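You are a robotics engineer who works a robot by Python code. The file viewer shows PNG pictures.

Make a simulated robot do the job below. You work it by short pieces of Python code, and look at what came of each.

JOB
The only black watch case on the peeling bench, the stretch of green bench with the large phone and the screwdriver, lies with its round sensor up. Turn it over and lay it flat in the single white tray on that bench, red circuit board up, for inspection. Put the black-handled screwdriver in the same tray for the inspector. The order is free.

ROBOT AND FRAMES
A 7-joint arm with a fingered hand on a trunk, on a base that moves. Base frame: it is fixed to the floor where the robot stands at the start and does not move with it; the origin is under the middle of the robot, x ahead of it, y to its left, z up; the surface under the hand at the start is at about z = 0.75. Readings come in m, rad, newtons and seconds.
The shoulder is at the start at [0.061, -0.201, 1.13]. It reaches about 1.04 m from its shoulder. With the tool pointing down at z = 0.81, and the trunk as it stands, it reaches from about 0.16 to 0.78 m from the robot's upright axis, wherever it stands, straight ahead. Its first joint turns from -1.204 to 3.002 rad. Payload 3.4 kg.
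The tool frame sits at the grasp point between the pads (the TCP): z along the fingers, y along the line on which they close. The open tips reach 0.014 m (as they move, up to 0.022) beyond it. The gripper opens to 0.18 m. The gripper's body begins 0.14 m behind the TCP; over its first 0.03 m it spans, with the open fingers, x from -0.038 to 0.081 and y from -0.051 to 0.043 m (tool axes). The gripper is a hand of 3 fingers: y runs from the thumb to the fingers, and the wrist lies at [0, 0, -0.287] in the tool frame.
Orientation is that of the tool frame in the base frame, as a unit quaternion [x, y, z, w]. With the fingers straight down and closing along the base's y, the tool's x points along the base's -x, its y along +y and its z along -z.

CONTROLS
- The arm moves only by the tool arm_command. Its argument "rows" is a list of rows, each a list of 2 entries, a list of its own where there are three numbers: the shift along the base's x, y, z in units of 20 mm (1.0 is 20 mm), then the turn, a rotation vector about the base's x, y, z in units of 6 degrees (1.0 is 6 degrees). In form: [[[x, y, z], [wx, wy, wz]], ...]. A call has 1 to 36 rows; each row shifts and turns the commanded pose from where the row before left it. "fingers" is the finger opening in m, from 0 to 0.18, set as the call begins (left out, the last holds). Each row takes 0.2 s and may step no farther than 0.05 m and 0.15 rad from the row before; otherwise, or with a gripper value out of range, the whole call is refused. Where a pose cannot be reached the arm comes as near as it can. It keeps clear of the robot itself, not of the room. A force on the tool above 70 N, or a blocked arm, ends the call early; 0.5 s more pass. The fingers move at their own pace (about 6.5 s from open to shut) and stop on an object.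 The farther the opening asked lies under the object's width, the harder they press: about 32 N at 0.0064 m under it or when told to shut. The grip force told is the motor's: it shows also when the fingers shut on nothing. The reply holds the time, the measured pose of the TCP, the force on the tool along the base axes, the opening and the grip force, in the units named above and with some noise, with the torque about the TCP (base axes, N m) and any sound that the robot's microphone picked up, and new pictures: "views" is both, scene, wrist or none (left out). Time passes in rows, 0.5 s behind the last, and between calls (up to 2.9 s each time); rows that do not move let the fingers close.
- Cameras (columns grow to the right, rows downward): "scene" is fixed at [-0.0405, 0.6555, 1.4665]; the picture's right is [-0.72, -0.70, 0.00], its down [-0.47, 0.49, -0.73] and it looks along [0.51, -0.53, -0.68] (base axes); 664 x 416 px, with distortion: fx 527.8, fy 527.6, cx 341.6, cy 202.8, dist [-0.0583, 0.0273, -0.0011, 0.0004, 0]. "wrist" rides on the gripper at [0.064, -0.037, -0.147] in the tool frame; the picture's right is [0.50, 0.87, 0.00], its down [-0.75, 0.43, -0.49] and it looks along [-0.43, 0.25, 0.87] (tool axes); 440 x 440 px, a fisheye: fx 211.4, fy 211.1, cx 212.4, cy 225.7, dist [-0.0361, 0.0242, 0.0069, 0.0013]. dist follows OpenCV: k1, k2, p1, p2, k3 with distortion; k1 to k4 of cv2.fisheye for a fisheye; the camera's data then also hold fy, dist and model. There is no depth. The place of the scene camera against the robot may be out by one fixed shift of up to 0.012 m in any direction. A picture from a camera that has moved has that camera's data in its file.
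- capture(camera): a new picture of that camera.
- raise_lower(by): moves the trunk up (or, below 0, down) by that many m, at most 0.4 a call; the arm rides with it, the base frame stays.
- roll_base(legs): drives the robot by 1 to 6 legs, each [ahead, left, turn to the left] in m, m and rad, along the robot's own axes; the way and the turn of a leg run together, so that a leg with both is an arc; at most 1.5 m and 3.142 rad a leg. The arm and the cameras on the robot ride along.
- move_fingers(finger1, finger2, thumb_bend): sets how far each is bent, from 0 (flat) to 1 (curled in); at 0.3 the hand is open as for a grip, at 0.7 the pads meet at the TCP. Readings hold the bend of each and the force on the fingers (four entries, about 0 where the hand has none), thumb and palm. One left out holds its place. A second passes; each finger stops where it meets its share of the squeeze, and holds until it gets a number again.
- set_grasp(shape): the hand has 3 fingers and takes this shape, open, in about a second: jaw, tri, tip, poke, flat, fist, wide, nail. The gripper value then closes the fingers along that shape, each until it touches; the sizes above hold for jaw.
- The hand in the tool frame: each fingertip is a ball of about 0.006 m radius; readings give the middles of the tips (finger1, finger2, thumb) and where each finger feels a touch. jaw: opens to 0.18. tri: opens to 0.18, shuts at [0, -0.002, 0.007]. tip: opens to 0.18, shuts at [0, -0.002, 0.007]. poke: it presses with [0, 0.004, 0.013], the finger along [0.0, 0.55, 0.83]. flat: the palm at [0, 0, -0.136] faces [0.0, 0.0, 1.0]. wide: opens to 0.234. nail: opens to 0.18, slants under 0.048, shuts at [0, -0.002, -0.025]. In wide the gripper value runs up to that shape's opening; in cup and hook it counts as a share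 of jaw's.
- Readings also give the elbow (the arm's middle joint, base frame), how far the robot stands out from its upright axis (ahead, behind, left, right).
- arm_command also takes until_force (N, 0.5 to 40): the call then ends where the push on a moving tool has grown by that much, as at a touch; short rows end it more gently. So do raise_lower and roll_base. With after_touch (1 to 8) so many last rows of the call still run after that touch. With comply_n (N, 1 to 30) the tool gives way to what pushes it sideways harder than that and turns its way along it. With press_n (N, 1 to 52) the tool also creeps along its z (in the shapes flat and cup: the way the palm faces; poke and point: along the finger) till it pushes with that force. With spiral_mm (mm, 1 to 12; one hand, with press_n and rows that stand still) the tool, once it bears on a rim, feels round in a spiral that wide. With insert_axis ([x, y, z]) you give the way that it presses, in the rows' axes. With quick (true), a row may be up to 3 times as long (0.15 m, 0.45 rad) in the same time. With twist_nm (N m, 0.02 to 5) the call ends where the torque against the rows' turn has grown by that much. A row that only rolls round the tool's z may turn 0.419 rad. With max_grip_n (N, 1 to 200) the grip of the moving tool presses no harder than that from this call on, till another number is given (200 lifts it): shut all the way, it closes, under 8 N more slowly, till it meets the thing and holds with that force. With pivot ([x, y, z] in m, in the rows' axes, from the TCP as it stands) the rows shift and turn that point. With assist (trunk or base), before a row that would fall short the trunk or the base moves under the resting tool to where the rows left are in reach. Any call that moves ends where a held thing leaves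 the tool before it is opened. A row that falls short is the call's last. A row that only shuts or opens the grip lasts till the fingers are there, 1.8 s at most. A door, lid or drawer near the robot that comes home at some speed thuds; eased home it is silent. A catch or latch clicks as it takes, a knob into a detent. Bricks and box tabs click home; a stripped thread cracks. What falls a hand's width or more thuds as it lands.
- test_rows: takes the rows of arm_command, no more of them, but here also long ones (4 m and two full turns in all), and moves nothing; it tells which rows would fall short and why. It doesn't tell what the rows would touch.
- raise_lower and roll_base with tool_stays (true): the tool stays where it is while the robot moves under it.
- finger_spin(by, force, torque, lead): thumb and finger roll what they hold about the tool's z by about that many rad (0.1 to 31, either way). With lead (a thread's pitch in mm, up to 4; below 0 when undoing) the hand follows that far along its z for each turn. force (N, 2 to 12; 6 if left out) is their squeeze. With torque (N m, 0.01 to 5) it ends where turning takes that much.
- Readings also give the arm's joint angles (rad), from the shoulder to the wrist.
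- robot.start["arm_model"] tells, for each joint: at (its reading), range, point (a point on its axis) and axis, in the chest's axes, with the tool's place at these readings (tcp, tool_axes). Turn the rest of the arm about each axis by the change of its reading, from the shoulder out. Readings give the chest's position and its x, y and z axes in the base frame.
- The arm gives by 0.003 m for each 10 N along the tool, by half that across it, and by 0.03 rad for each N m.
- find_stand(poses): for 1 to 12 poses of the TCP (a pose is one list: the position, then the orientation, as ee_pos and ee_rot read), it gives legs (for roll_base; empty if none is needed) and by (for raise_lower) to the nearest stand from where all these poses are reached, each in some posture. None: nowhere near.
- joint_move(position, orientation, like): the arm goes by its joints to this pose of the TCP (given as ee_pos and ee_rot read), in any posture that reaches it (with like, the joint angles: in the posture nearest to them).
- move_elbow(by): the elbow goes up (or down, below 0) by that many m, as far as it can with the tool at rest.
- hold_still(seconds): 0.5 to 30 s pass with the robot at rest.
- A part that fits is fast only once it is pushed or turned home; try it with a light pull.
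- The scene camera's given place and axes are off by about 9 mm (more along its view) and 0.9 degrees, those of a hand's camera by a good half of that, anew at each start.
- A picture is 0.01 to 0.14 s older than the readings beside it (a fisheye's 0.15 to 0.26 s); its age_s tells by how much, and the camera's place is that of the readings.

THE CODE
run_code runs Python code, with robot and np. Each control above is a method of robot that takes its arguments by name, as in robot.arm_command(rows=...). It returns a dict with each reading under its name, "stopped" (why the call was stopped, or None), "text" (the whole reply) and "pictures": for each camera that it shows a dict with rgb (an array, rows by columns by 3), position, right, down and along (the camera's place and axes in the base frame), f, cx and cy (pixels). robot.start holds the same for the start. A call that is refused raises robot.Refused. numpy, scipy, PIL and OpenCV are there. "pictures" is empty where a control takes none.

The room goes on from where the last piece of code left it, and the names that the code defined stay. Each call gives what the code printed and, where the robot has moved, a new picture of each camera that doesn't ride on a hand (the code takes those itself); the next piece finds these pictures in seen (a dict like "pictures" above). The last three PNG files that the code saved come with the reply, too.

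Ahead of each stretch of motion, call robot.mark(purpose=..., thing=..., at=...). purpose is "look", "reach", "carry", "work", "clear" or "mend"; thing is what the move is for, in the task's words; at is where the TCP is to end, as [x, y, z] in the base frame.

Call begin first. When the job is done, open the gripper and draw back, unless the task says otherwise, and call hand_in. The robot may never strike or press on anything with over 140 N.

Request:
begin()

```text
The code runs in /workdir/runs/start0.
time: 0.0
ee_pos: [0.5442, -0.0416, 0.9995]
ee_rot: [0.001, 1.0, 0.0, 0.0]
wrist_force: [-0.3, -0.1, -0.1]
ft_torque: [0.01, 0.01, 0.01]
width: 0.18
finger_force: 0.1
shape: jaw
bend: [0.3, 0.3, 0.3]
finger forces: [0.0, 0.0, 0.0, 0.0, 0.1, 0.1]
fingertips: [[0.0827, 0.0476, 0.0072], [-0.0832, 0.0481, 0.007], [0.0009, -0.0955, 0.0065]]
joint angles: [1.696, 0.442, -1.124, 1.541, -1.602, 2.012, 2.662]
elbow: [0.4197, -0.3373, 1.1388]
trunk travel left (down, up): [-0.239, 0.304]
robot x, y, heading: [0.0017, 0.001, 0.002]
stands out: [0.657, 0.256, 0.238, 0.426]
chest position: [0.0461, -0.003, 1.1322]
chest axes: [[0.9899, 0.0004, -0.1415], [0.0, 1.0, 0.0031], [0.1415, -0.0031, 0.9899]]
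at 0 s; pictures: scene
```

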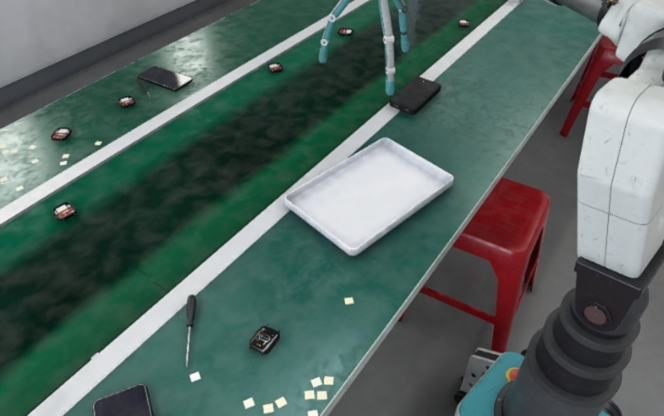

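```python
import cv2, json
from PIL import Image
print({k:(v if k not in('pictures',) else None) for k,v in robot.start.items() if k!='text'})
s=robot.capture('scene'); w=robot.capture('wrist')
S=s['pictures']['scene']; W=w['pictures']['wrist']
for P in (S,W): print({k:v for k,v in P.items() if k!='rgb'})
Image.fromarray(S['rgb']).resize((1328,832),Image.LANCZOS).save('s.png')
Image.fromarray(W['rgb']).resize((880,880),Image.LANCZOS).save('w.png')
Image.fromarray(S['rgb'][270:416,150:370]).resize((1320,876),Image.BICUBIC).save('z.png')
```

```text
{'stopped': None, 'time': 0.0, 'ee_pos': [0.5442, -0.0416, 0.9995], 'ee_rot': [0.001, 1.0, 0.0, 0.0], 'wrist_force': [-0.3, -0.1, -0.1], 'ft_torque': [0.01, 0.01, 0.01], 'width': 0.18, 'finger_force': 0.1, 'shape': 'jaw', 'bend': [0.3, 0.3, 0.3], 'finger forces': [0.0, 0.0, 0.0, 0.0, 0.1, 0.1], 'fingertips': [[0.0827, 0.0476, 0.0072], [-0.0832, 0.0481, 0.007], [0.0009, -0.0955, 0.0065]], 'joint angles': [1.696, 0.442, -1.124, 1.541, -1.602, 2.012, 2.662], 'elbow': [0.4197, -0.3373, 1.1388], 'trunk travel left (down, up)': [-0.239, 0.304], 'robot x, y, heading': [0.0017, 0.001, 0.002], 'stands out': [0.657, 0.256, 0.238, 0.426], 'chest position': [0.0461, -0.003, 1.1322], 'chest axes': [[0.9899, 0.0004, -0.1415], [0.0, 1.0, 0.0031], [0.1415, -0.0031, 0.9899]], 'pictures': None, 'arm_model': {'at': [1.69611, 0.44157, -1.12452, 1.54182, -1.60134, 2.01149, 2.66093], 'range': [[-1.15192, 2.96706], [-0.40143, 2.56563], [-2.56563, 2.56563], [0.03491, 2.51327], [-2.86234, 2.86234], [-2.00713, 2.00713], [-3.00197, 3.00197]], 'point': [[0.0151, -0.1226, 0.0005], [0.0151, -0.1975, 0.0007], [0.1185, -0.2468, 0.0144], [0.3704, -0.3357, 0.0614], [0.439, -0.2588, 0.1192], [0.466, -0.0339, 0.226], [0.474, -0.0341, 0.1716]], 'axis': [[-0.0004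, -1.0, 0.0031], [0.1292, -0.0031, -0.9916], [0.8963, -0.4274, 0.1181], [-0.2996, -0.3873, 0.8719], [0.3527, 0.8042, 0.4784], [-0.8769, 0.4625, -0.1309], [0.1449, -0.0053, -0.9894]], 'slides': [False, False, False, False, False, False, False], 'tcp': [0.5076, -0.0354, -0.0581], 'tool_axes': [[-0.9894, 0.0001, -0.1449], [0.0009, 1.0, -0.0053], [0.1449, -0.0053, -0.9894]]}}
Traceback (most recent call last):
  File "code1", line 5, in <module>
    s=robot.capture('scene'); w=robot.capture('wrist')
TypeError: Robot.__getattr__.<locals>.call() takes 0 positional arguments but 1 was given
at 0 s; pictures: none, as the robot has not moved
```

```python
s=robot.capture(camera='scene'); w=robot.capture(camera='wrist')
S=s['pictures']['scene']; W=w['pictures']['wrist']
for P in (S,W): print({k:v for k,v in P.items() if k!='rgb'})
Image.fromarray(S['rgb']).resize((1328,832),Image.LANCZOS).save('s.png')
Image.fromarray(W['rgb']).resize((880,880),Image.LANCZOS).save('w.png')
Image.fromarray(S['rgb'][270:416,150:370]).resize((1320,876),Image.BICUBIC).save('z.png')
```

```text
{'position': array([-0.0405,  0.6555,  1.4665]), 'right': array([-0.7163, -0.6978,  0.    ]), 'down': array([-0.4742,  0.4867, -0.7337]), 'along': array([ 0.5119, -0.5255, -0.6795]), 'f': 527.8, 'cx': 341.6, 'cy': 202.8, 'fy': 527.6, 'dist': array([-0.0583,  0.0273, -0.0011,  0.0004,  0.    ]), 'model': 'radial', 'age_s': 0.069}
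{'position': array([ 0.4809, -0.0791,  1.1469]), 'right': array([-0.5007,  0.8656,  0.0012]), 'down': array([0.7542, 0.4355, 0.4915]), 'along': array([ 0.4249,  0.247 , -0.8709]), 'f': 211.4, 'cx': 212.4, 'cy': 225.7, 'fy': 211.1, 'dist': array([-0.0361,  0.0242,  0.0069,  0.0013]), 'model': 'fisheye', 'age_s': 0.194}
at 0 s; pictures: s.png, w.png, z.png
```

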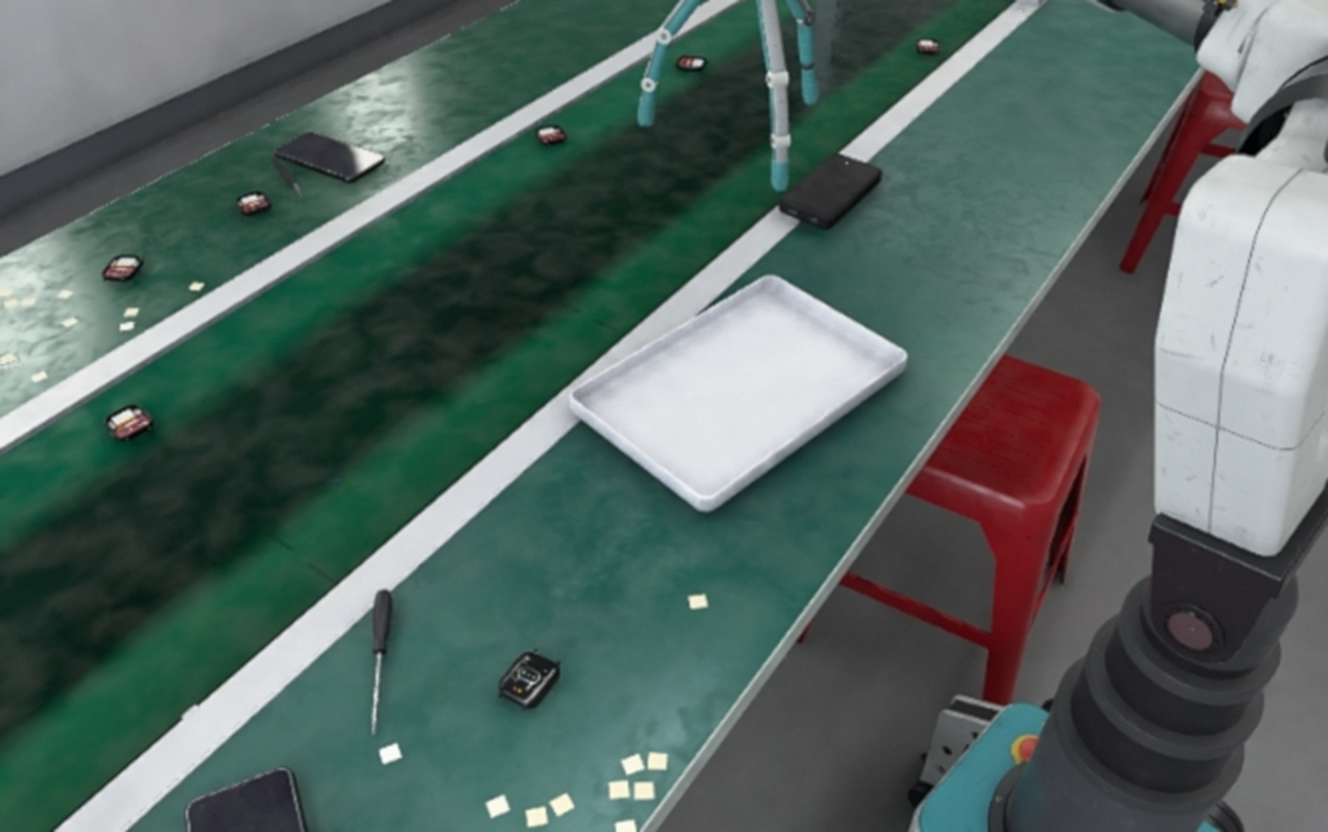

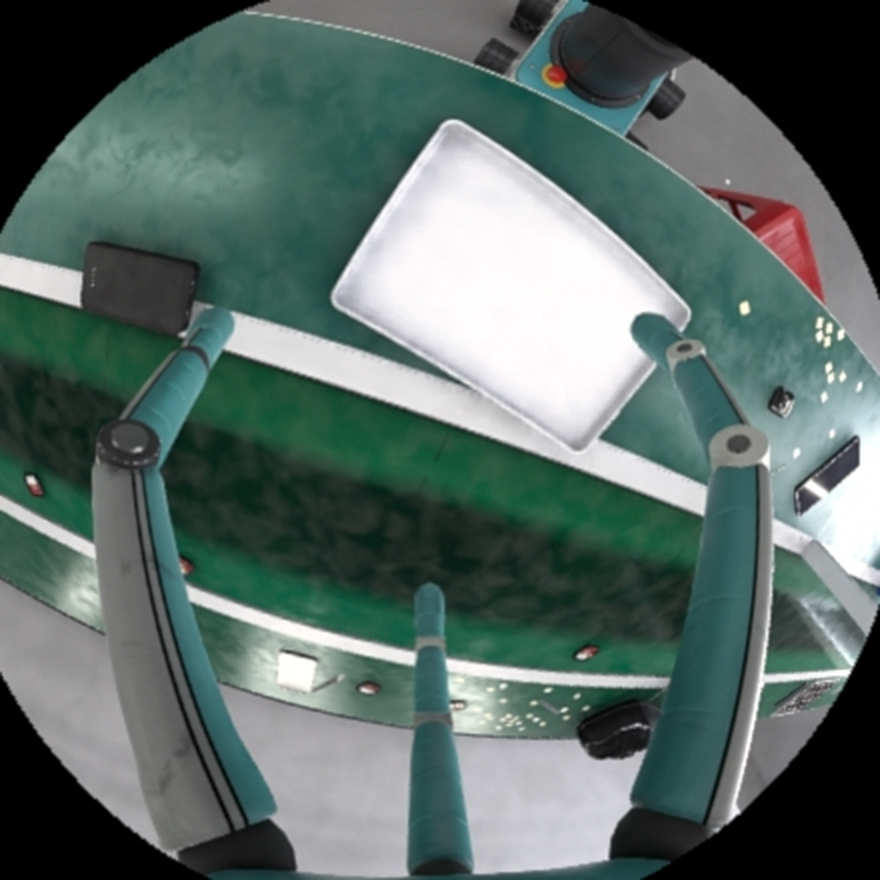

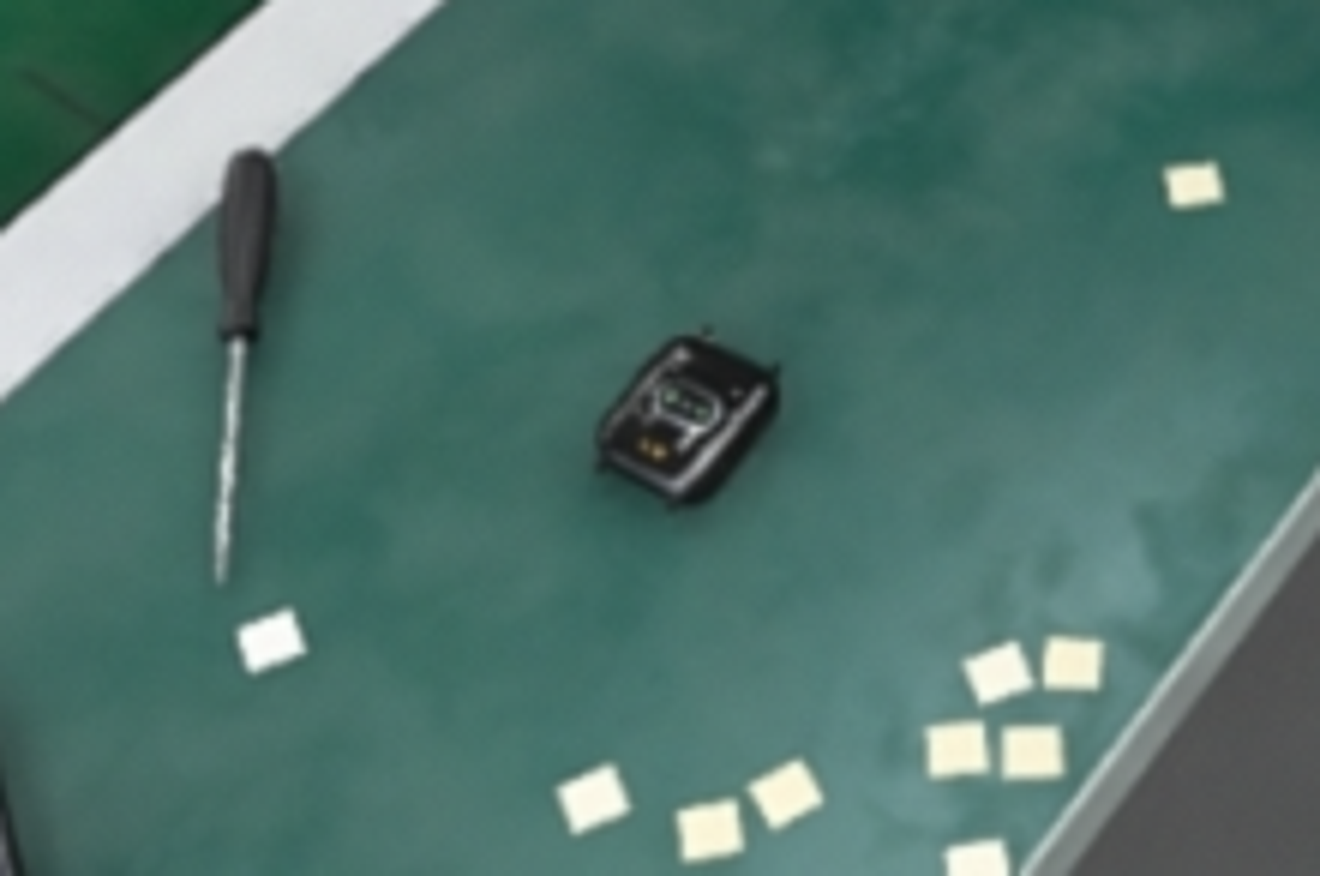

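```python
from scipy.spatial.transform import Rotation as Rot
np.set_printoptions(precision=4,suppress=True,linewidth=160)
def Kmat(P): return np.array([[P['f'],0,P['cx']],[0,P['fy'],P['cy']],[0,0,1.]])
def Rc(P): return np.stack([P['right'],P['down'],P['along']],1)
def ray(P,uv):
    p=np.array(uv,float).reshape(-1,1,2)
    if P['model']=='fisheye': n=cv2.fisheye.undistortPoints(p,Kmat(P),np.array(P['dist'],float))
    else: n=cv2.undistortPoints(p,Kmat(P),np.array(P['dist'],float))
    n=n.reshape(-1,2); d=np.c_[n,np.ones(len(n))]@Rc(P).T
    return d/np.linalg.norm(d,axis=1)[:,None]
def onz(P,uv,z):
    d=ray(P,uv); t=(z-P['position'][2])/d[:,2]
    return np.squeeze(P['position']+d*t[:,None])
def proj(P,X):
    X=np.array(X,float).reshape(-1,3); c=(X-P['position'])@Rc(P)
    if P['model']=='fisheye':
        r=np.hypot(c[:,0],c[:,1]); th=np.arctan2(r,c[:,2]); k=P['dist']
        td=th*(1+k[0]*th**2+k[1]*th**4+k[2]*th**6+k[3]*th**8)
        return np.c_[P['cx']+P['f']*td*c[:,0]/np.maximum(r,1e-9),P['cy']+P['fy']*td*c[:,1]/np.maximum(r,1e-9)]
    return cv2.projectPoints(c.reshape(-1,1,3),np.zeros(3),np.zeros(3),Kmat(P),np.array(P['dist'],float))[0].reshape(-1,2)
def ortho(P,c,half,z,n=800):
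    # top view: up = +x, left = +y
    g=np.linspace(half,-half,n); X,Y=np.meshgrid(c[0]+g,c[1]+g,indexing='ij')
    uv=proj(P,np.c_[X.ravel(),Y.ravel(),np.full(X.size,z)]).reshape(n,n,2).astype(np.float32)
    return cv2.remap(P['rgb'],uv[...,0],uv[...,1],cv2.INTER_CUBIC)
def tri(obs):
    A=np.zeros((3,3));b=np.zeros(3)
    for P,uv in obs:
        d=ray(P,uv)[0];M=np.eye(3)-np.outer(d,d);A+=M;b+=M@P['position']
    X=np.linalg.solve(A,b)
    return X,[np.linalg.norm(np.cross(X-P['position'],ray(P,uv)[0])) for P,uv in obs]
print('watch',onz(S,(264.5,339),.756),onz(W,(391,201),.756),tri([(S,(264.5,339)),(W,(391,201))]))
print('sd butt',onz(S,(191.5,295),.757),'neck',onz(S,(189.5,325.5),.757),'tip',onz(S,(186.5,367),.752))
for a,b in [((385,137.5),(165.5,149)),((454,177),(226,59.5)),((353,252),(346,157)),((284,199),(290,226))]:
    print('tray',onz(S,a,.77),onz(W,b,.77),tri([(S,a),(W,b)]))
for a,b in [((348.5,300.3),(372,153.7)),((194.8,376.3),(398,226.5))]:
    print('sticker',onz(S,a,.75),onz(W,b,.75),tri([(S,a),(W,b)]))
print('edge',onz(S,[(322,414),(450,236),(597,38)],.75))
Image.fromarray(ortho(S,(.45,.25),.45,.75,1000)).save('s.png')
Image.fromarray(ortho(S,(.43,.46),.13,.756,1000)).save('z.png')
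```

```text
watch [0.3629 0.4133 0.756 ] [0.368  0.4061 0.756 ] (array([0.3662, 0.4118, 0.7511]), [np.float64(0.0004910987878823071), np.float64(0.0004910987878823189)])
sd butt [0.5153 0.445  0.757 ] neck [0.4667 0.4818 0.757 ] tip [0.4111 0.5261 0.752 ]
tray [ 0.565  -0.1056  0.77  ] [ 0.5696 -0.1247  0.77  ] (array([ 0.5763, -0.125 ,  0.7534]), [np.float64(0.0032293163012620265), np.float64(0.003229316301262051)])
tray [ 0.3731 -0.1002  0.77  ] [ 0.3741 -0.1138  0.77  ] (array([ 0.3752, -0.1118,  0.7627]), [np.float64(0.003976044385516239), np.float64(0.003976044385516234)])
tray [0.3805 0.1944 0.77  ] [0.3867 0.1844 0.77  ] (array([0.3849, 0.1896, 0.7627]), [np.float64(6.927625326454858e-05), np.float64(6.92762532645592e-05)])
tray [0.5727 0.1878 0.77  ] [0.5817 0.1732 0.77  ] (array([0.5838, 0.1802, 0.7586]), [np.float64(0.000951441068343013), np.float64(0.0009514410683429882)])
sticker [0.3239 0.265  0.75  ] [0.3263 0.2559 0.75  ] (array([0.3253, 0.2614, 0.7446]), [np.float64(0.0014167130151295695), np.float64(0.0014167130151294192)])
sticker [0.3905 0.5258 0.75  ] [0.3963 0.5208 0.75  ] (array([0.3944, 0.5255, 0.746 ]), [np.float64(0.001384277549335045), np.float64(0.0013842775493351444)])
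edge [[ 0.2142  0.4335  0.75  ]
 [ 0.2897  0.0253  0.75  ]
 [ 0.4567 -0.9839  0.75  ]]
at 0 s; pictures: s.png, z.png
```

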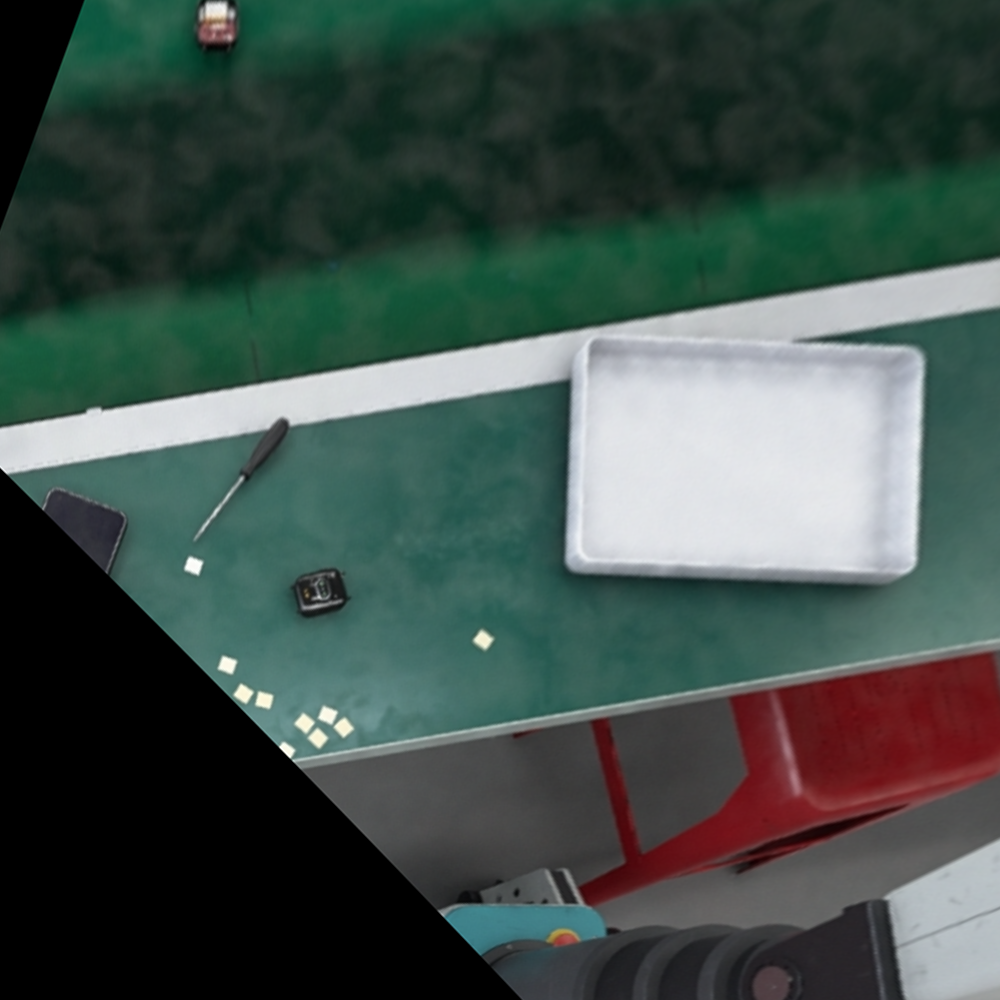

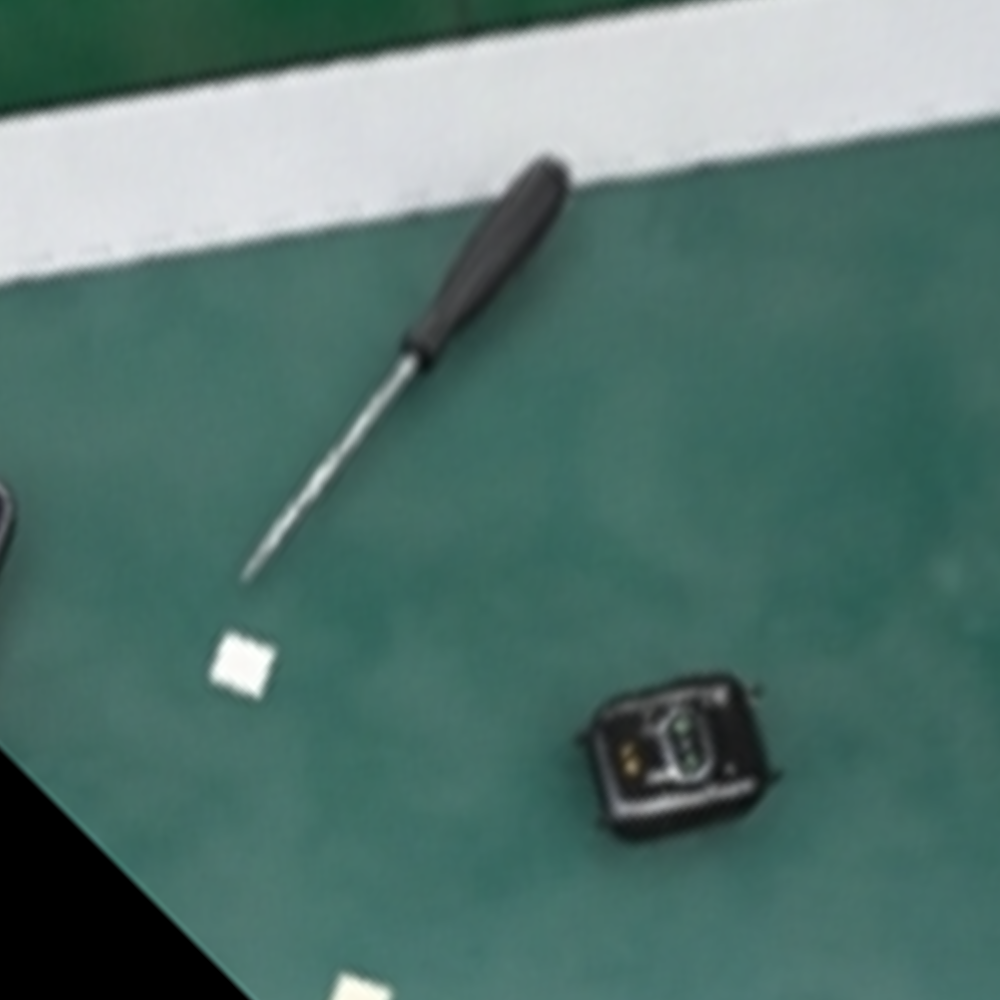

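```python
from scipy.optimize import least_squares
AM=robot.start['arm_model']
def fk(q,rd):
    R=np.eye(3);t=np.zeros(3);pts=[]
    for i in range(7):
        p=np.array(AM['point'][i]);a=np.array(AM['axis'][i]);a=a/np.linalg.norm(a)
        pts.append(R@p+t)
        Ri=Rot.from_rotvec(a*(q[i]-AM['at'][i])).as_matrix()
        t=t+R@(p-Ri@p);R=R@Ri
    C=np.array(rd['chest axes']).T;c=np.array(rd['chest position'])
    return C@(R@np.array(AM['tcp'])+t)+c, C@R@np.array(AM['tool_axes']).T, np.array(pts)@C.T+c
rd=robot.start
print(fk(rd['joint angles'],rd))
def Rof(r): return Rot.from_quat(r['ee_rot']).as_matrix()
def pof(r): return np.array(r['ee_pos'])
# finger joints in the tool frame from wrist picture
R0=Rof(w);p0=pof(w)
def tool_plane(P,r,uv,n,off):
    d=ray(P,uv)@Rof(r);o=(P['position']-pof(r))@Rof(r);n=np.array(n)
    return o+d*((off-o@n)/(d@n))[:,None]
print('thumb',tool_plane(W,w,[(63,219),(98,177)],(1,0,0),.007),tool_plane(W,w,[(108,162),(112,425)],(1,0,0),0))
f=tool_plane(W,w,[(369,221.5),(342,174)],(.5,-.866,0),.007);print('f1',f,f@[.866,.5,0])
print('tips proj W',proj(W,np.array(w['fingertips'])@R0.T+p0),'S',proj(S,np.array(w['fingertips'])@R0.T+p0))
Image.fromarray(S['rgb'][0:110,300:440]).resize((1260,990),Image.BICUBIC).save('z.png')
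def Rdown(yaw): return Rot.from_euler('z',yaw,degrees=True).as_matrix()@np.diag([-1.,1,-1])
def mkrows(pa,Ra,pb,Rb,n):
    rv=Rot.from_matrix(Rb@Ra.T).as_rotvec()
    return [[list((np.array(pb)-pa)/n/.02),list(np.degrees(rv)/n/6)] for _ in range(n)]
for yaw in (-38,22,82,142):
    rows=mkrows(p0,R0,[.495,.46,.86],Rdown(yaw),20)+mkrows(np.array([.495,.46,.86]),Rdown(yaw),[.495,.46,.765],Rdown(yaw),3)
    print(yaw,robot.test_rows(rows=rows)['text'])
```

```text
(array([ 0.5407, -0.0384,  1.0028]), array([[-0.9999,  0.0027,  0.0035],
       [ 0.0027,  1.    , -0.0023],
       [-0.0035, -0.0024, -0.9999]]), array([[ 0.0611, -0.1256,  1.1302],
       [ 0.0611, -0.2005,  1.1301],
       [ 0.1654, -0.2498,  1.1289],
       [ 0.4214, -0.3389,  1.1395],
       [ 0.4976, -0.2623,  1.1873],
       [ 0.5397, -0.0378,  1.29  ],
       [ 0.5399, -0.0378,  1.235 ]]))
Traceback (most recent call last):
  File "code4", line 18, in <module>
    R0=Rof(w);p0=pof(w)
  File "code4", line 15, in Rof
    def Rof(r): return Rot.from_quat(r['ee_rot']).as_matrix()
                                     ~^^^^^^^^^^
KeyError: 'ee_rot'
at 0 s; pictures: none, as the robot has not moved
```

```python
print(w.keys())
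r=robot.start
R0=Rof(r);p0=pof(r)
def tool_plane(P,r,uv,n,off):
    d=ray(P,uv)@Rof(r);o=(P['position']-pof(r))@Rof(r);n=np.array(n)
    return o+d*((off-o@n)/(d@n))[:,None]
print('thumb',tool_plane(W,r,[(63,219),(98,177)],(1,0,0),.007),tool_plane(W,r,[(108,162),(112,425)],(1,0,0),0))
f=tool_plane(W,r,[(369,221.5),(342,174)],(.5,-.866,0),.007);print('f1',f,f@[.866,.5,0])
print('tips proj W',proj(W,np.array(r['fingertips'])@R0.T+p0),'S',proj(S,np.array(r['fingertips'])@R0.T+p0))
Image.fromarray(S['rgb'][0:110,300:440]).resize((1260,990),Image.BICUBIC).save('z.png')
def Rdown(yaw): return Rot.from_euler('z',yaw,degrees=True).as_matrix()@np.diag([-1.,1,-1])
def mkrows(pa,Ra,pb,Rb,n):
    rv=Rot.from_matrix(Rb@Ra.T).as_rotvec()
    return [[((np.array(pb)-pa)/n/.02).tolist(),(np.degrees(rv)/n/6).tolist()] for _ in range(n)]
for yaw in (-38,22,82,142):
    rows=mkrows(p0,R0,[.495,.46,.86],Rdown(yaw),20)+mkrows(np.array([.495,.46,.86]),Rdown(yaw),[.495,.46,.765],Rdown(yaw),3)
    t=robot.test_rows(rows=rows);print(yaw,t)
```

```text
dict_keys(['stopped', 'text', 'taken', 'pictures'])
thumb [[ 0.007  -0.0728 -0.0871]
 [ 0.007  -0.08   -0.0425]] [[ 0.     -0.0927 -0.0005]
 [ 0.     -0.0297 -0.1444]]
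f1 [[ 0.0673  0.0308 -0.0895]
 [ 0.0796  0.0379 -0.0457]] [0.0737 0.0879]
tips proj W [[316.5605 158.9953]
 [212.7412 292.748 ]
 [109.4213 157.6183]] S [[395.0473  84.9084]
 [328.2816  53.7811]
 [409.9894  43.2683]]
-38 {'stopped': None, 'text': "would fall short: row 14, 15, 16, 17, 18, 19, 20, 21, 22, 23 (row 14: the arm would meet the robot's body; short by 0.022 m and 0.035 rad; no clear posture reaches the last pose from here; it does with the base 0.141 m ahead and 0.141 to the left; it does with the tool turned by [0.524, 0.07, 0.0] rad about the base axes; with assist the robot looks for a place from which the rows are in reach)\nfingertips at the last pose, as now bent (base frame): [[0.457, 0.55, 0.759], [0.588, 0.448, 0.759], [0.435, 0.386, 0.759]]", 'would fall short': "row 14, 15, 16, 17, 18, 19, 20, 21, 22, 23 (row 14: the arm would meet the robot's body; short by 0.022 m and 0.035 rad; no clear posture reaches the last pose from here; it does with the base 0.141 m ahead and 0.141 to the left; it does with the tool turned by [0.524, 0.07, 0.0] rad about the base axes; with assist the robot looks for a place from which the rows are in reach)", 'fingertips at the last pose, as now bent (base frame)': [[0.457, 0.55, 0.759], [0.588, 0.448, 0.759], [0.435, 0.386, 0.759]], 'pictures': {}}
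22 {'stopped': None, 'text': 'would fall short: row 15, 16, 17, 18, 19, 20 (row 15: joint 2 at its end (1 is at the shoulder); short by 0.014 m and 0.017 rad; no clear posture reaches the last pose from here; it does with the base 0.141 m ahead and 0.141 to the left; it does with the tool turned by [0.489, -0.209, 0.0] rad about the base axes; with assist the robot looks for a place from which the rows are in reach)\nfingertips at the last pose, as now bent (base frame): [[0.398, 0.475, 0.759], [0.552, 0.537, 0.759], [0.53, 0.373, 0.759]]', 'would fall short': 'row 15, 16, 17, 18, 19, 20 (row 15: joint 2 at its end (1 is at the shoulder); short by 0.014 m and 0.017 rad; no clear posture reaches the last pose from here; it does with the base 0.141 m ahead and 0.141 to the left; it does with the tool turned by [0.489, -0.209, 0.0] rad about the base axes; with assist the robot looks for a place from which the rows are in reach)', 'fingertips at the last pose, as now bent (base frame)': [[0.398, 0.475, 0.759], [0.552, 0.537, 0.759], [0.53, 0.373, 0.759]], 'pictures': {}}
82 {'stopped': None, 'text': 'would fall short: row 15, 16, 17, 18, 19, 20 (row 15: joint 2 at its end (1 is at the shoulder); short by 0.014 m and 0.035 rad; no clear posture reaches the last pose from here; it does with the base 0.141 m ahead and 0.141 to the left; it does with the tool turned by [0.524, -0.07, 0.0] rad about the base axes; with assist the robot looks for a place from which the rows are in reach)\nfingertips at the last pose, as now bent (base frame): [[0.435, 0.386, 0.759], [0.457, 0.55, 0.759], [0.589, 0.448, 0.759]]', 'would fall short': 'row 15, 16, 17, 18, 19, 20 (row 15: joint 2 at its end (1 is at the shoulder); short by 0.014 m and 0.035 rad; no clear posture reaches the last pose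 from here; it does with the base 0.141 m ahead and 0.141 to the left; it does with the tool turned by [0.524, -0.07, 0.0] rad about the base axes; with assist the robot looks for a place from which the rows are in reach)', 'fingertips at the last pose, as now bent (base frame)': [[0.435, 0.386, 0.759], [0.457, 0.55, 0.759], [0.589, 0.448, 0.759]], 'pictures': {}}
142 {'stopped': None, 'text': 'would fall short: row 15, 16, 17, 18, 19, 20 (row 15: joint 2 at its end (1 is at the shoulder); short by 0.014 m and 0.07 rad; no clear posture reaches the last pose from here; it does with the base 0.141 m ahead and 0.141 to the left; it does with the tool turned by [0.419, -0.314, 0.0] rad about the base axes; with assist the robot looks for a place from which the rows are in reach)\nfingertips at the last pose, as now bent (base frame): [[0.53, 0.373, 0.759], [0.398, 0.474, 0.759], [0.552, 0.537, 0.759]]', 'would fall short': 'row 15, 16, 17, 18, 19, 20 (row 15: joint 2 at its end (1 is at the shoulder); short by 0.014 m and 0.07 rad; no clear posture reaches the last pose from here; it does with the base 0.141 m ahead and 0.141 to the left; it does with the tool turned by [0.419, -0.314, 0.0] rad about the base axes; with assist the robot looks for a place from which the rows are in reach)', 'fingertips at the last pose, as now bent (base frame)': [[0.53, 0.373, 0.759], [0.398, 0.474, 0.759], [0.552, 0.537, 0.759]], 'pictures': {}}
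at 0 s; pictures: scene, z.png
```

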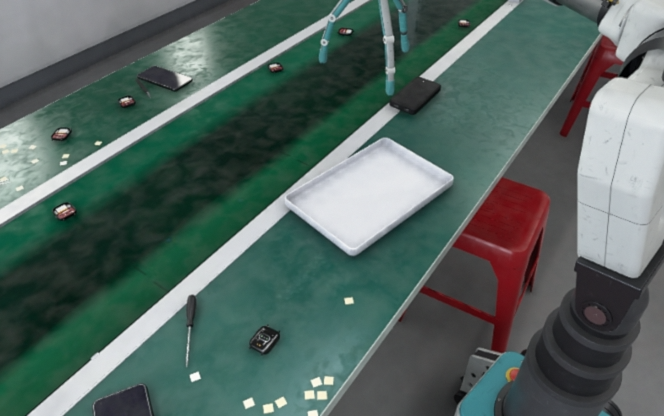

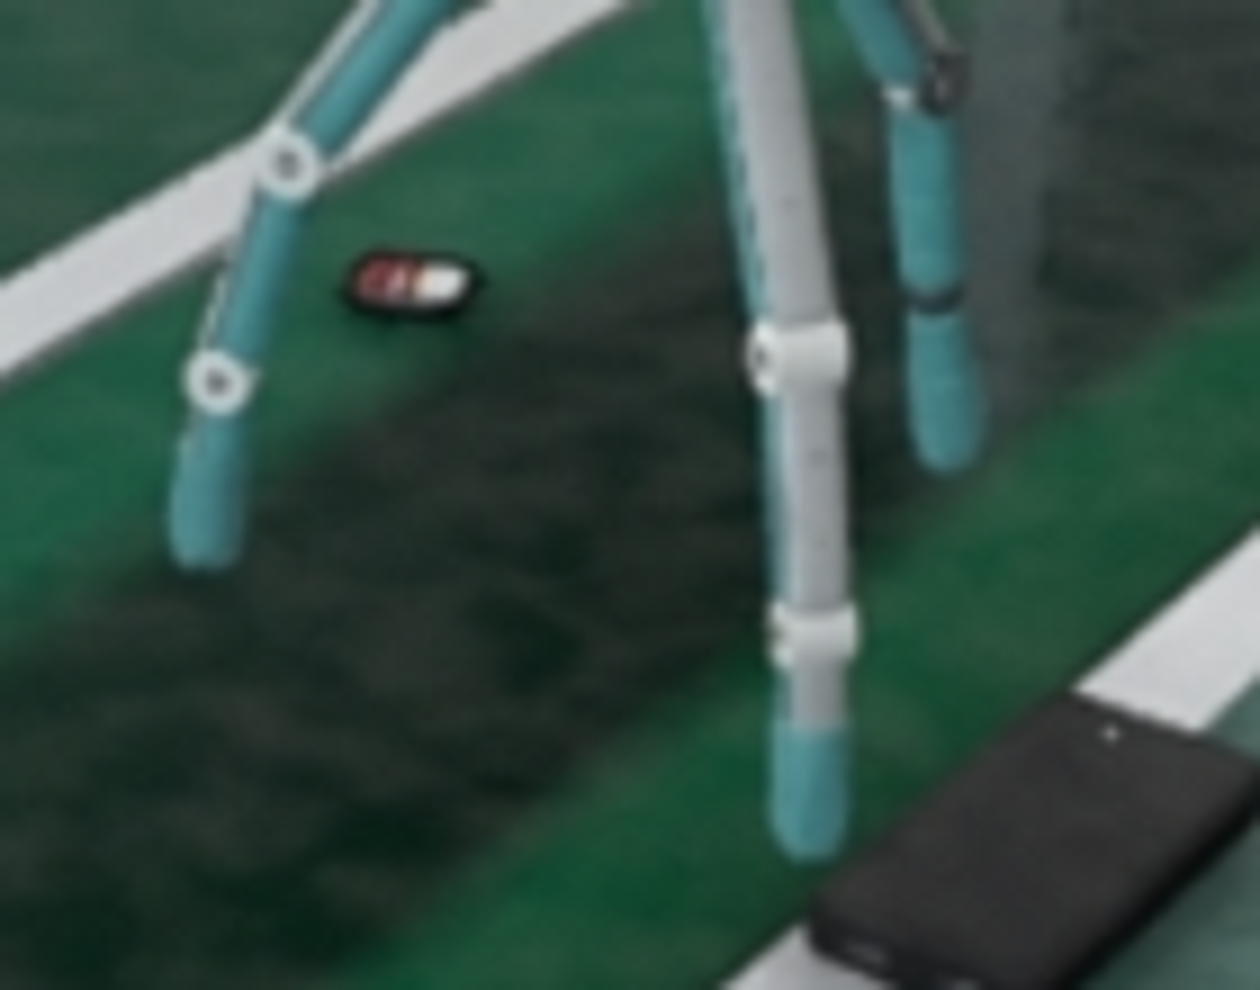

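```python
a=ortho(S,(.2,.2),.7,0.0,700);b=ortho(W,(.2,.2),.7,0.0,700)
def grid(im,c,half,step=.1):
    n=im.shape[0];im=im.copy()
    for v in np.arange(-2,2,step):
        i=int((c[0]+half-v)/(2*half)*n);j=int((c[1]+half-v)/(2*half)*n)
        if 0<=i<n: cv2.line(im,(0,i),(n,i),(255,255,0),1);cv2.putText(im,'%.2f'%v,(2,i-2),0,.4,(255,255,0))
        if 0<=j<n: cv2.line(im,(j,0),(j,n),(255,255,0),1);cv2.putText(im,'%.2f'%v,(j+2,12),0,.4,(255,255,0))
    return im
Image.fromarray(np.hstack([grid(a,(.2,.2),.7),grid(b,(.2,.2),.7)])).save('s.png')
print('seat',onz(S,[(503,178),(548,195),(520,258)],.45), 'foot',onz(S,[(497,352),(530,291)],0))
Image.fromarray(S['rgb'][160:416,380:664]).resize((1136,1024),Image.BICUBIC).save('z.png')
def Rtilt(head,alpha,fingers_down=True):
    h=np.array([np.cos(np.radians(head)),np.sin(np.radians(head)),0]);a=np.radians(alpha)
    z=h*np.cos(a)-np.array([0,0,1])*np.sin(a); y=-h*np.sin(a)-np.array([0,0,1])*np.cos(a)
    if not fingers_down: y=-y
    return np.stack([np.cross(y,z),y,z],1)
def pose(p,R): return list(map(float,p))+Rot.from_matrix(R).as_quat().tolist()
print(robot.find_stand(poses=[pose([.495,.46,.765],Rdown(142)),pose([.495,.46,.87],Rdown(142)),pose([.53,.05,.77],Rdown(100)),pose([.365,.41,.77],Rtilt(102,25)),pose([.47,.08,.76],Rtilt(60,40,False))])['text'])
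```

```text
seat [[ 0.4546 -0.5469  0.45  ]
 [ 0.3191 -0.5723  0.45  ]
 [ 0.2524 -0.3002  0.45  ]] foot [[ 0.2293 -0.324   0.    ]
 [ 0.2771 -0.6124  0.    ]]
legs: [[0.0, 0.0, 1.047]]
by: 0.0
at 0 s; pictures: scene, s.png, z.png
```

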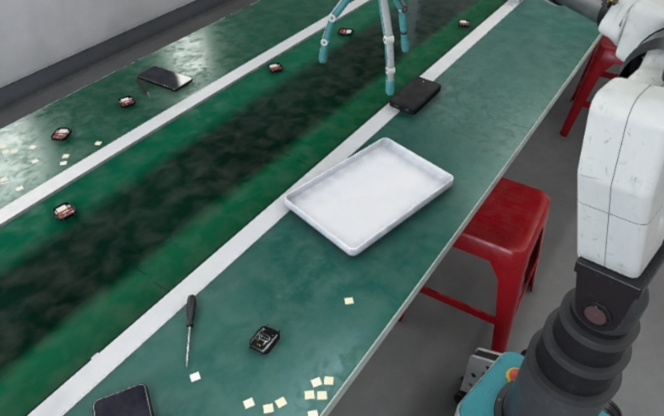

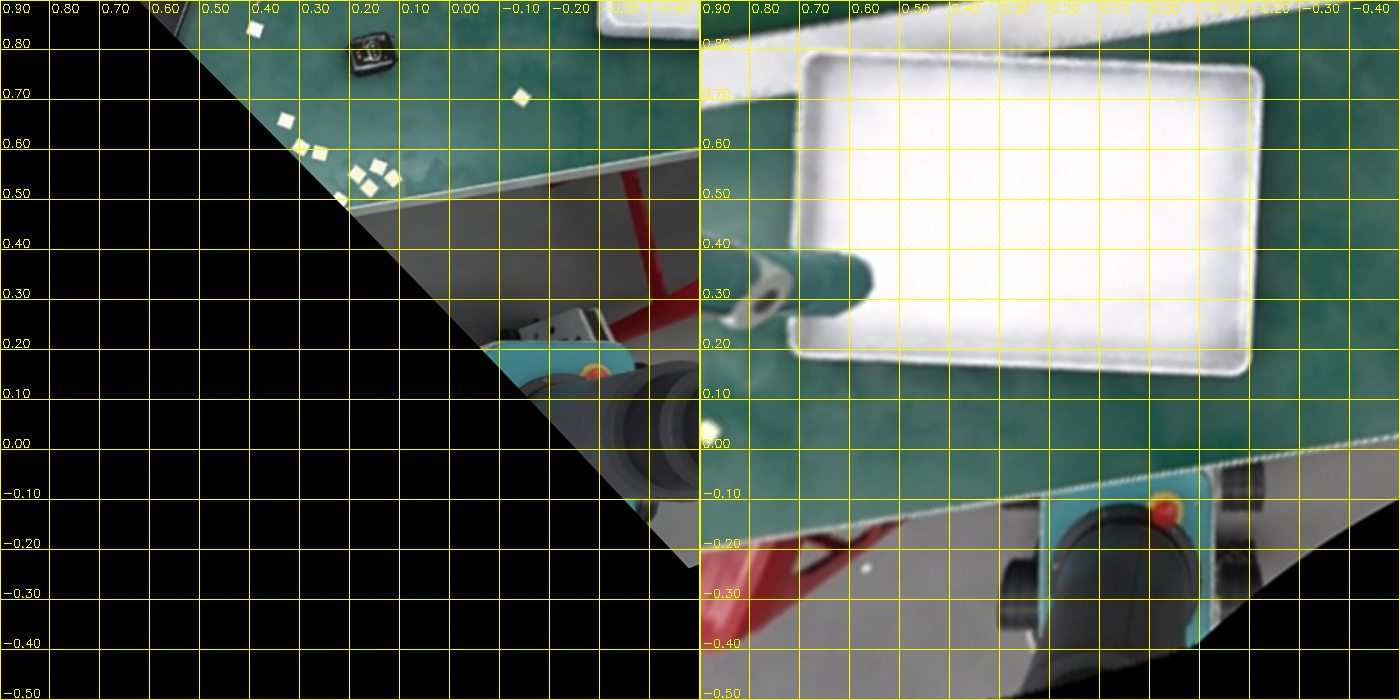

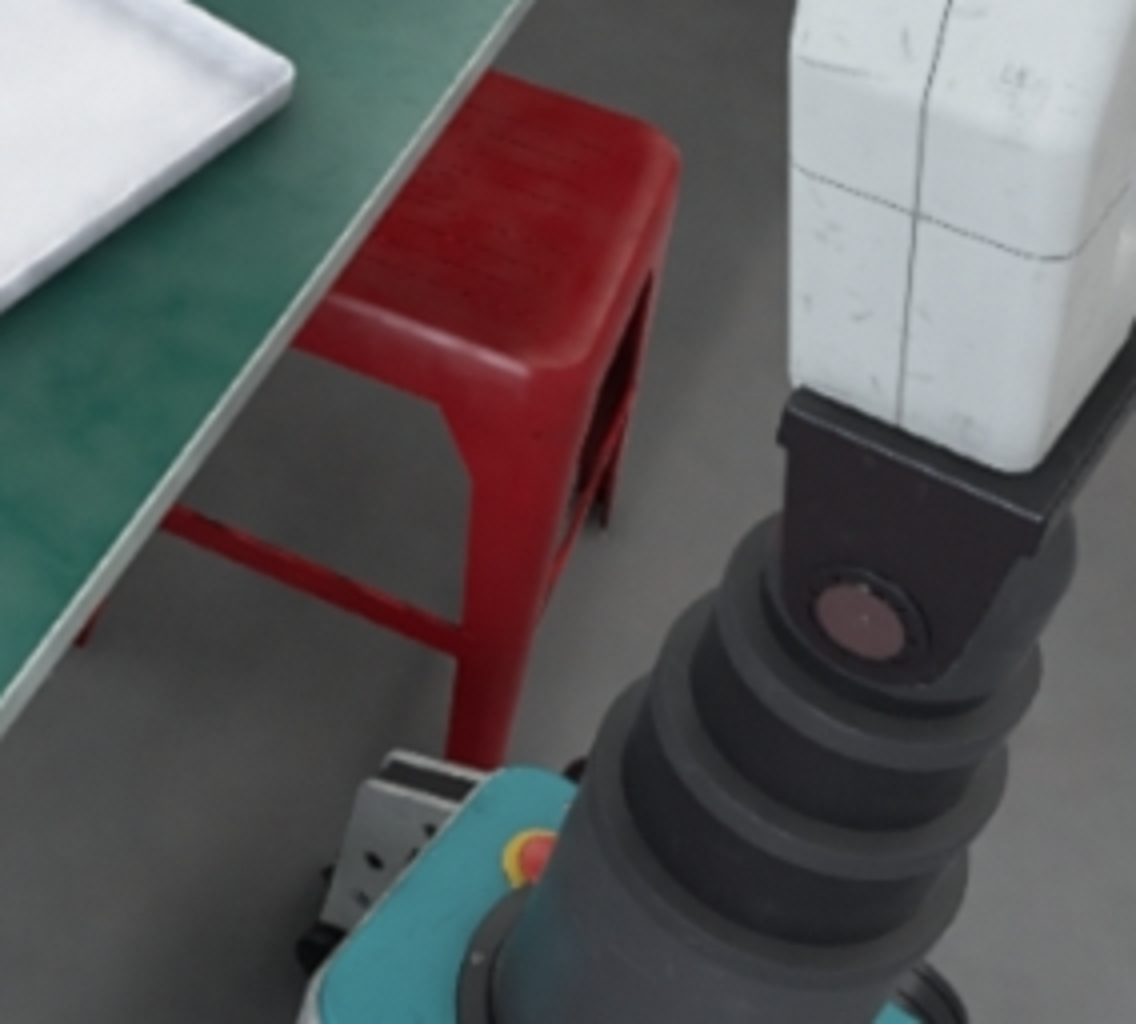

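```python
lo,hi=np.array(AM['range']).T
def ik(p,R,q0,rd,wm=0.02):
    mid=(lo+hi)/2;hr=(hi-lo)/2
    def f(q):
        a,b,pts=fk(q,rd)
        return np.r_[(a-p)*10,Rot.from_matrix(b@R.T).as_rotvec()*2,wm*((q-mid)/hr)**3*3,0.02*(q-q0)]
    s_=least_squares(f,np.clip(q0,lo+1e-3,hi-1e-3),bounds=(lo,hi));return s_.x,np.linalg.norm(s_.fun[:6])
def rollz(R,deg): return R@Rot.from_euler('z',deg,degrees=True).as_matrix()
def seq(yp,hd,sg):
    Rp=Rtilt(102,22);Rm=rollz(Rtilt((102+hd)/2,33),sg*90)
    return [([.495,.46,.86],Rdown(142)),([.495,.46,.765],Rdown(142)),([.495,.46,.83],Rdown(142)),([.5,-.03,.83],Rdown(yp)),([.5,-.03,.77],Rdown(yp)),([.5,-.03,.83],Rdown(yp)),
     ([.375,.36,.82],Rp),([.365,.41,.772],Rp),([.365,.41,.83],Rp),([.42,.26,.86],Rm),([.48,.1,.82],Rtilt(hd,42,False)),([.48,.1,.755],Rtilt(hd,42,False))]
def tobase(b,p,R):
    Rz=Rot.from_euler('z',-b[2],degrees=True).as_matrix();return Rz@(np.array(p)-[b[0],b[1],0]),Rz@R
for b in [(0,0,55),(0,.1,40),(-.02,.15,30),(0,.1,55)]:
  for hd in (70,40):
   for sg in (1,-1):
    pa,Ra=p0,R0;rows=[]
    for p,R in seq(150,hd,sg):
        p,R=tobase(b,p,R);rows+=mkrows(pa,Ra,p,R,2);pa,Ra=p,R
    t=robot.test_rows(rows=rows);print(b,hd,sg,t['text'].split('\n')[0][:200])
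b=(0,.1,40);q=np.array(rd['joint angles'])
for p,R in seq(150,55,1):
    p,R=tobase(b,p,R);q,e=ik(p,R,q,rd);print(q,round(e,3),fk(q,rd)[2][3])
```

```text
(0, 0, 55) 70 1 would fall short: row 22 (row 22: joint 4 at its end (1 is at the shoulder); short by 0.082 m and 0.838 rad; another posture of the arm reaches the last pose; with assist the robot looks for a place f
(0, 0, 55) 70 -1 every row is in reach
(0, 0, 55) 40 1 would fall short: row 20, 21, 22, 23, 24 (row 20: joint 4 at its end (1 is at the shoulder); short by 0.05 m and 0.576 rad; the last pose is in reach with the trunk moved by 0.05 m; with assist the ro
(0, 0, 55) 40 -1 would fall short: row 20, 21, 22, 23, 24 (row 20: joint 4 at its end (1 is at the shoulder); short by 0.063 m and 0.541 rad; the last pose is in reach with the trunk moved by 0.05 m; with assist the r
(0, 0.1, 40) 70 1 every row is in reach
(0, 0.1, 40) 70 -1 would fall short: row 20, 21, 22, 23, 24 (row 20: joint 3, 4 at its end (1 is at the shoulder); short by 0.061 m and 0.541 rad; another posture of the arm reaches the last pose; with assist the robot 
(0, 0.1, 40) 40 1 would fall short: row 20, 21, 22, 23, 24 (row 20: joint 3, 4 at its end (1 is at the shoulder); short by 0.052 m and 0.611 rad; the last pose is in reach with the trunk moved by 0.05 m; with assist th
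(0, 0.1, 40) 40 -1 would fall short: row 19, 20, 21, 22, 23, 24 (row 19: joint 3, 4 at its end (1 is at the shoulder); short by 0.005 m and 0.035 rad; the last pose is in reach with the trunk moved by 0.05 m; with assis
(-0.02, 0.15, 30) 70 1 would fall short: row 20, 21 (row 20: joint 3, 4 at its end (1 is at the shoulder); short by 0.029 m and 0.279 rad; another posture of the arm reaches the last pose; with assist the robot looks for a 
(-0.02, 0.15, 30) 70 -1 would fall short: row 22, 23, 24 (row 22: joint 3, 7 at its end (1 is at the shoulder); short by 0.082 m and 0.663 rad; another posture of the arm reaches the last pose; with assist the robot looks fo
(-0.02, 0.15, 30) 40 1 would fall short: row 20, 21, 22, 23 (row 20: joint 4 at its end (1 is at the shoulder); short by 0.038 m and 0.436 rad; another posture of the arm reaches the last pose; with assist the robot looks f
(-0.02, 0.15, 30) 40 -1 would fall short: row 20, 21, 22, 23, 24 (row 20: joint 3, 4 at its end (1 is at the shoulder); short by 0.07 m and 0.593 rad; another posture of the arm reaches the last pose; with assist the robot l
(0, 0.1, 55) 70 1 would fall short: row 14, 15, 16, 17, 18, 19 (row 14: joint 3 at its end (1 is at the shoulder); short by 0.039 m and 0.14 rad; another posture of the arm reaches the last pose; with assist the robot 
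(0, 0.1, 55) 70 -1 would fall short: row 14, 15, 16, 17, 18, 19, 21, 22, 23, 24 (row 14: joint 3 at its end (1 is at the shoulder); short by 0.039 m and 0.14 rad; another posture of the arm reaches the last pose; with a
(0, 0.1, 55) 40 1 would fall short: row 14, 15, 16, 17, 18, 19, 20, 21, 22, 23, 24 (row 14: joint 3 at its end (1 is at the shoulder); short by 0.039 m and 0.14 rad; the last pose is in reach with the trunk moved by 0.
(0, 0.1, 55) 40 -1 would fall short: row 14, 15, 16, 17, 18, 19, 20, 21, 22, 23, 24 (row 14: joint 3 at its end (1 is at the shoulder); short by 0.039 m and 0.14 rad; the last pose is in reach with the trunk moved by 0.
[ 1.7909  0.462  -1.658   1.374  -1.4887  1.5355  0.6982] 0.001 [ 0.4188 -0.3434  1.1569]
[ 1.6794  0.4478 -1.7342  1.3515 -1.558   1.393   0.6953] 0.0 [ 0.4213 -0.3386  1.1145]
[ 1.7983  0.4555 -1.7506  1.3746 -1.4636  1.4493  0.6959] 0.001 [ 0.4196 -0.3414  1.1567]
[ 1.2904  1.8841 -1.284   2.2262 -1.5389  1.4052  0.0088] 0.001 [-0.0168 -0.5759  1.1747]
[ 0.9559  1.8611 -1.1856  2.2027 -1.6122  1.1767  0.0418] 0.001 [ 0.0098 -0.5776  1.1947]
[ 0.8467  1.9618 -0.966   2.2275 -1.4609  1.2233 -0.0063] 0.001 [-0.0046 -0.5662  1.2348]
[ 0.2351  1.1821 -0.6858  2.173  -1.3272  0.2997 -0.9758] 0.001 [ 0.1018 -0.5488  0.9687]
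[ 0.3819  1.0068 -0.8486  2.0362 -1.5191  0.3073 -0.8627] 0.001 [ 0.1363 -0.5127  0.916 ]
[ 0.4875  1.0692 -0.8172  2.1448 -1.6606  0.3757 -0.5729] 0.002 [ 0.1522 -0.5265  0.9446]
[-0.4027  2.1381 -0.4164  2.5133 -1.1028 -0.5967  0.9234] 0.036 [ 0.187  -0.5319  1.2829]
[ 0.0128  2.1728 -1.1295  2.5133 -1.1759 -0.6647  2.6286] 0.05 [ 0.0989 -0.534   1.3209]
[ 0.1556  1.8837 -1.3047  2.4345 -1.0284 -0.6618  2.2868] 0.003 [ 0.0679 -0.576   1.2193]
at 0 s; pictures: scene
```

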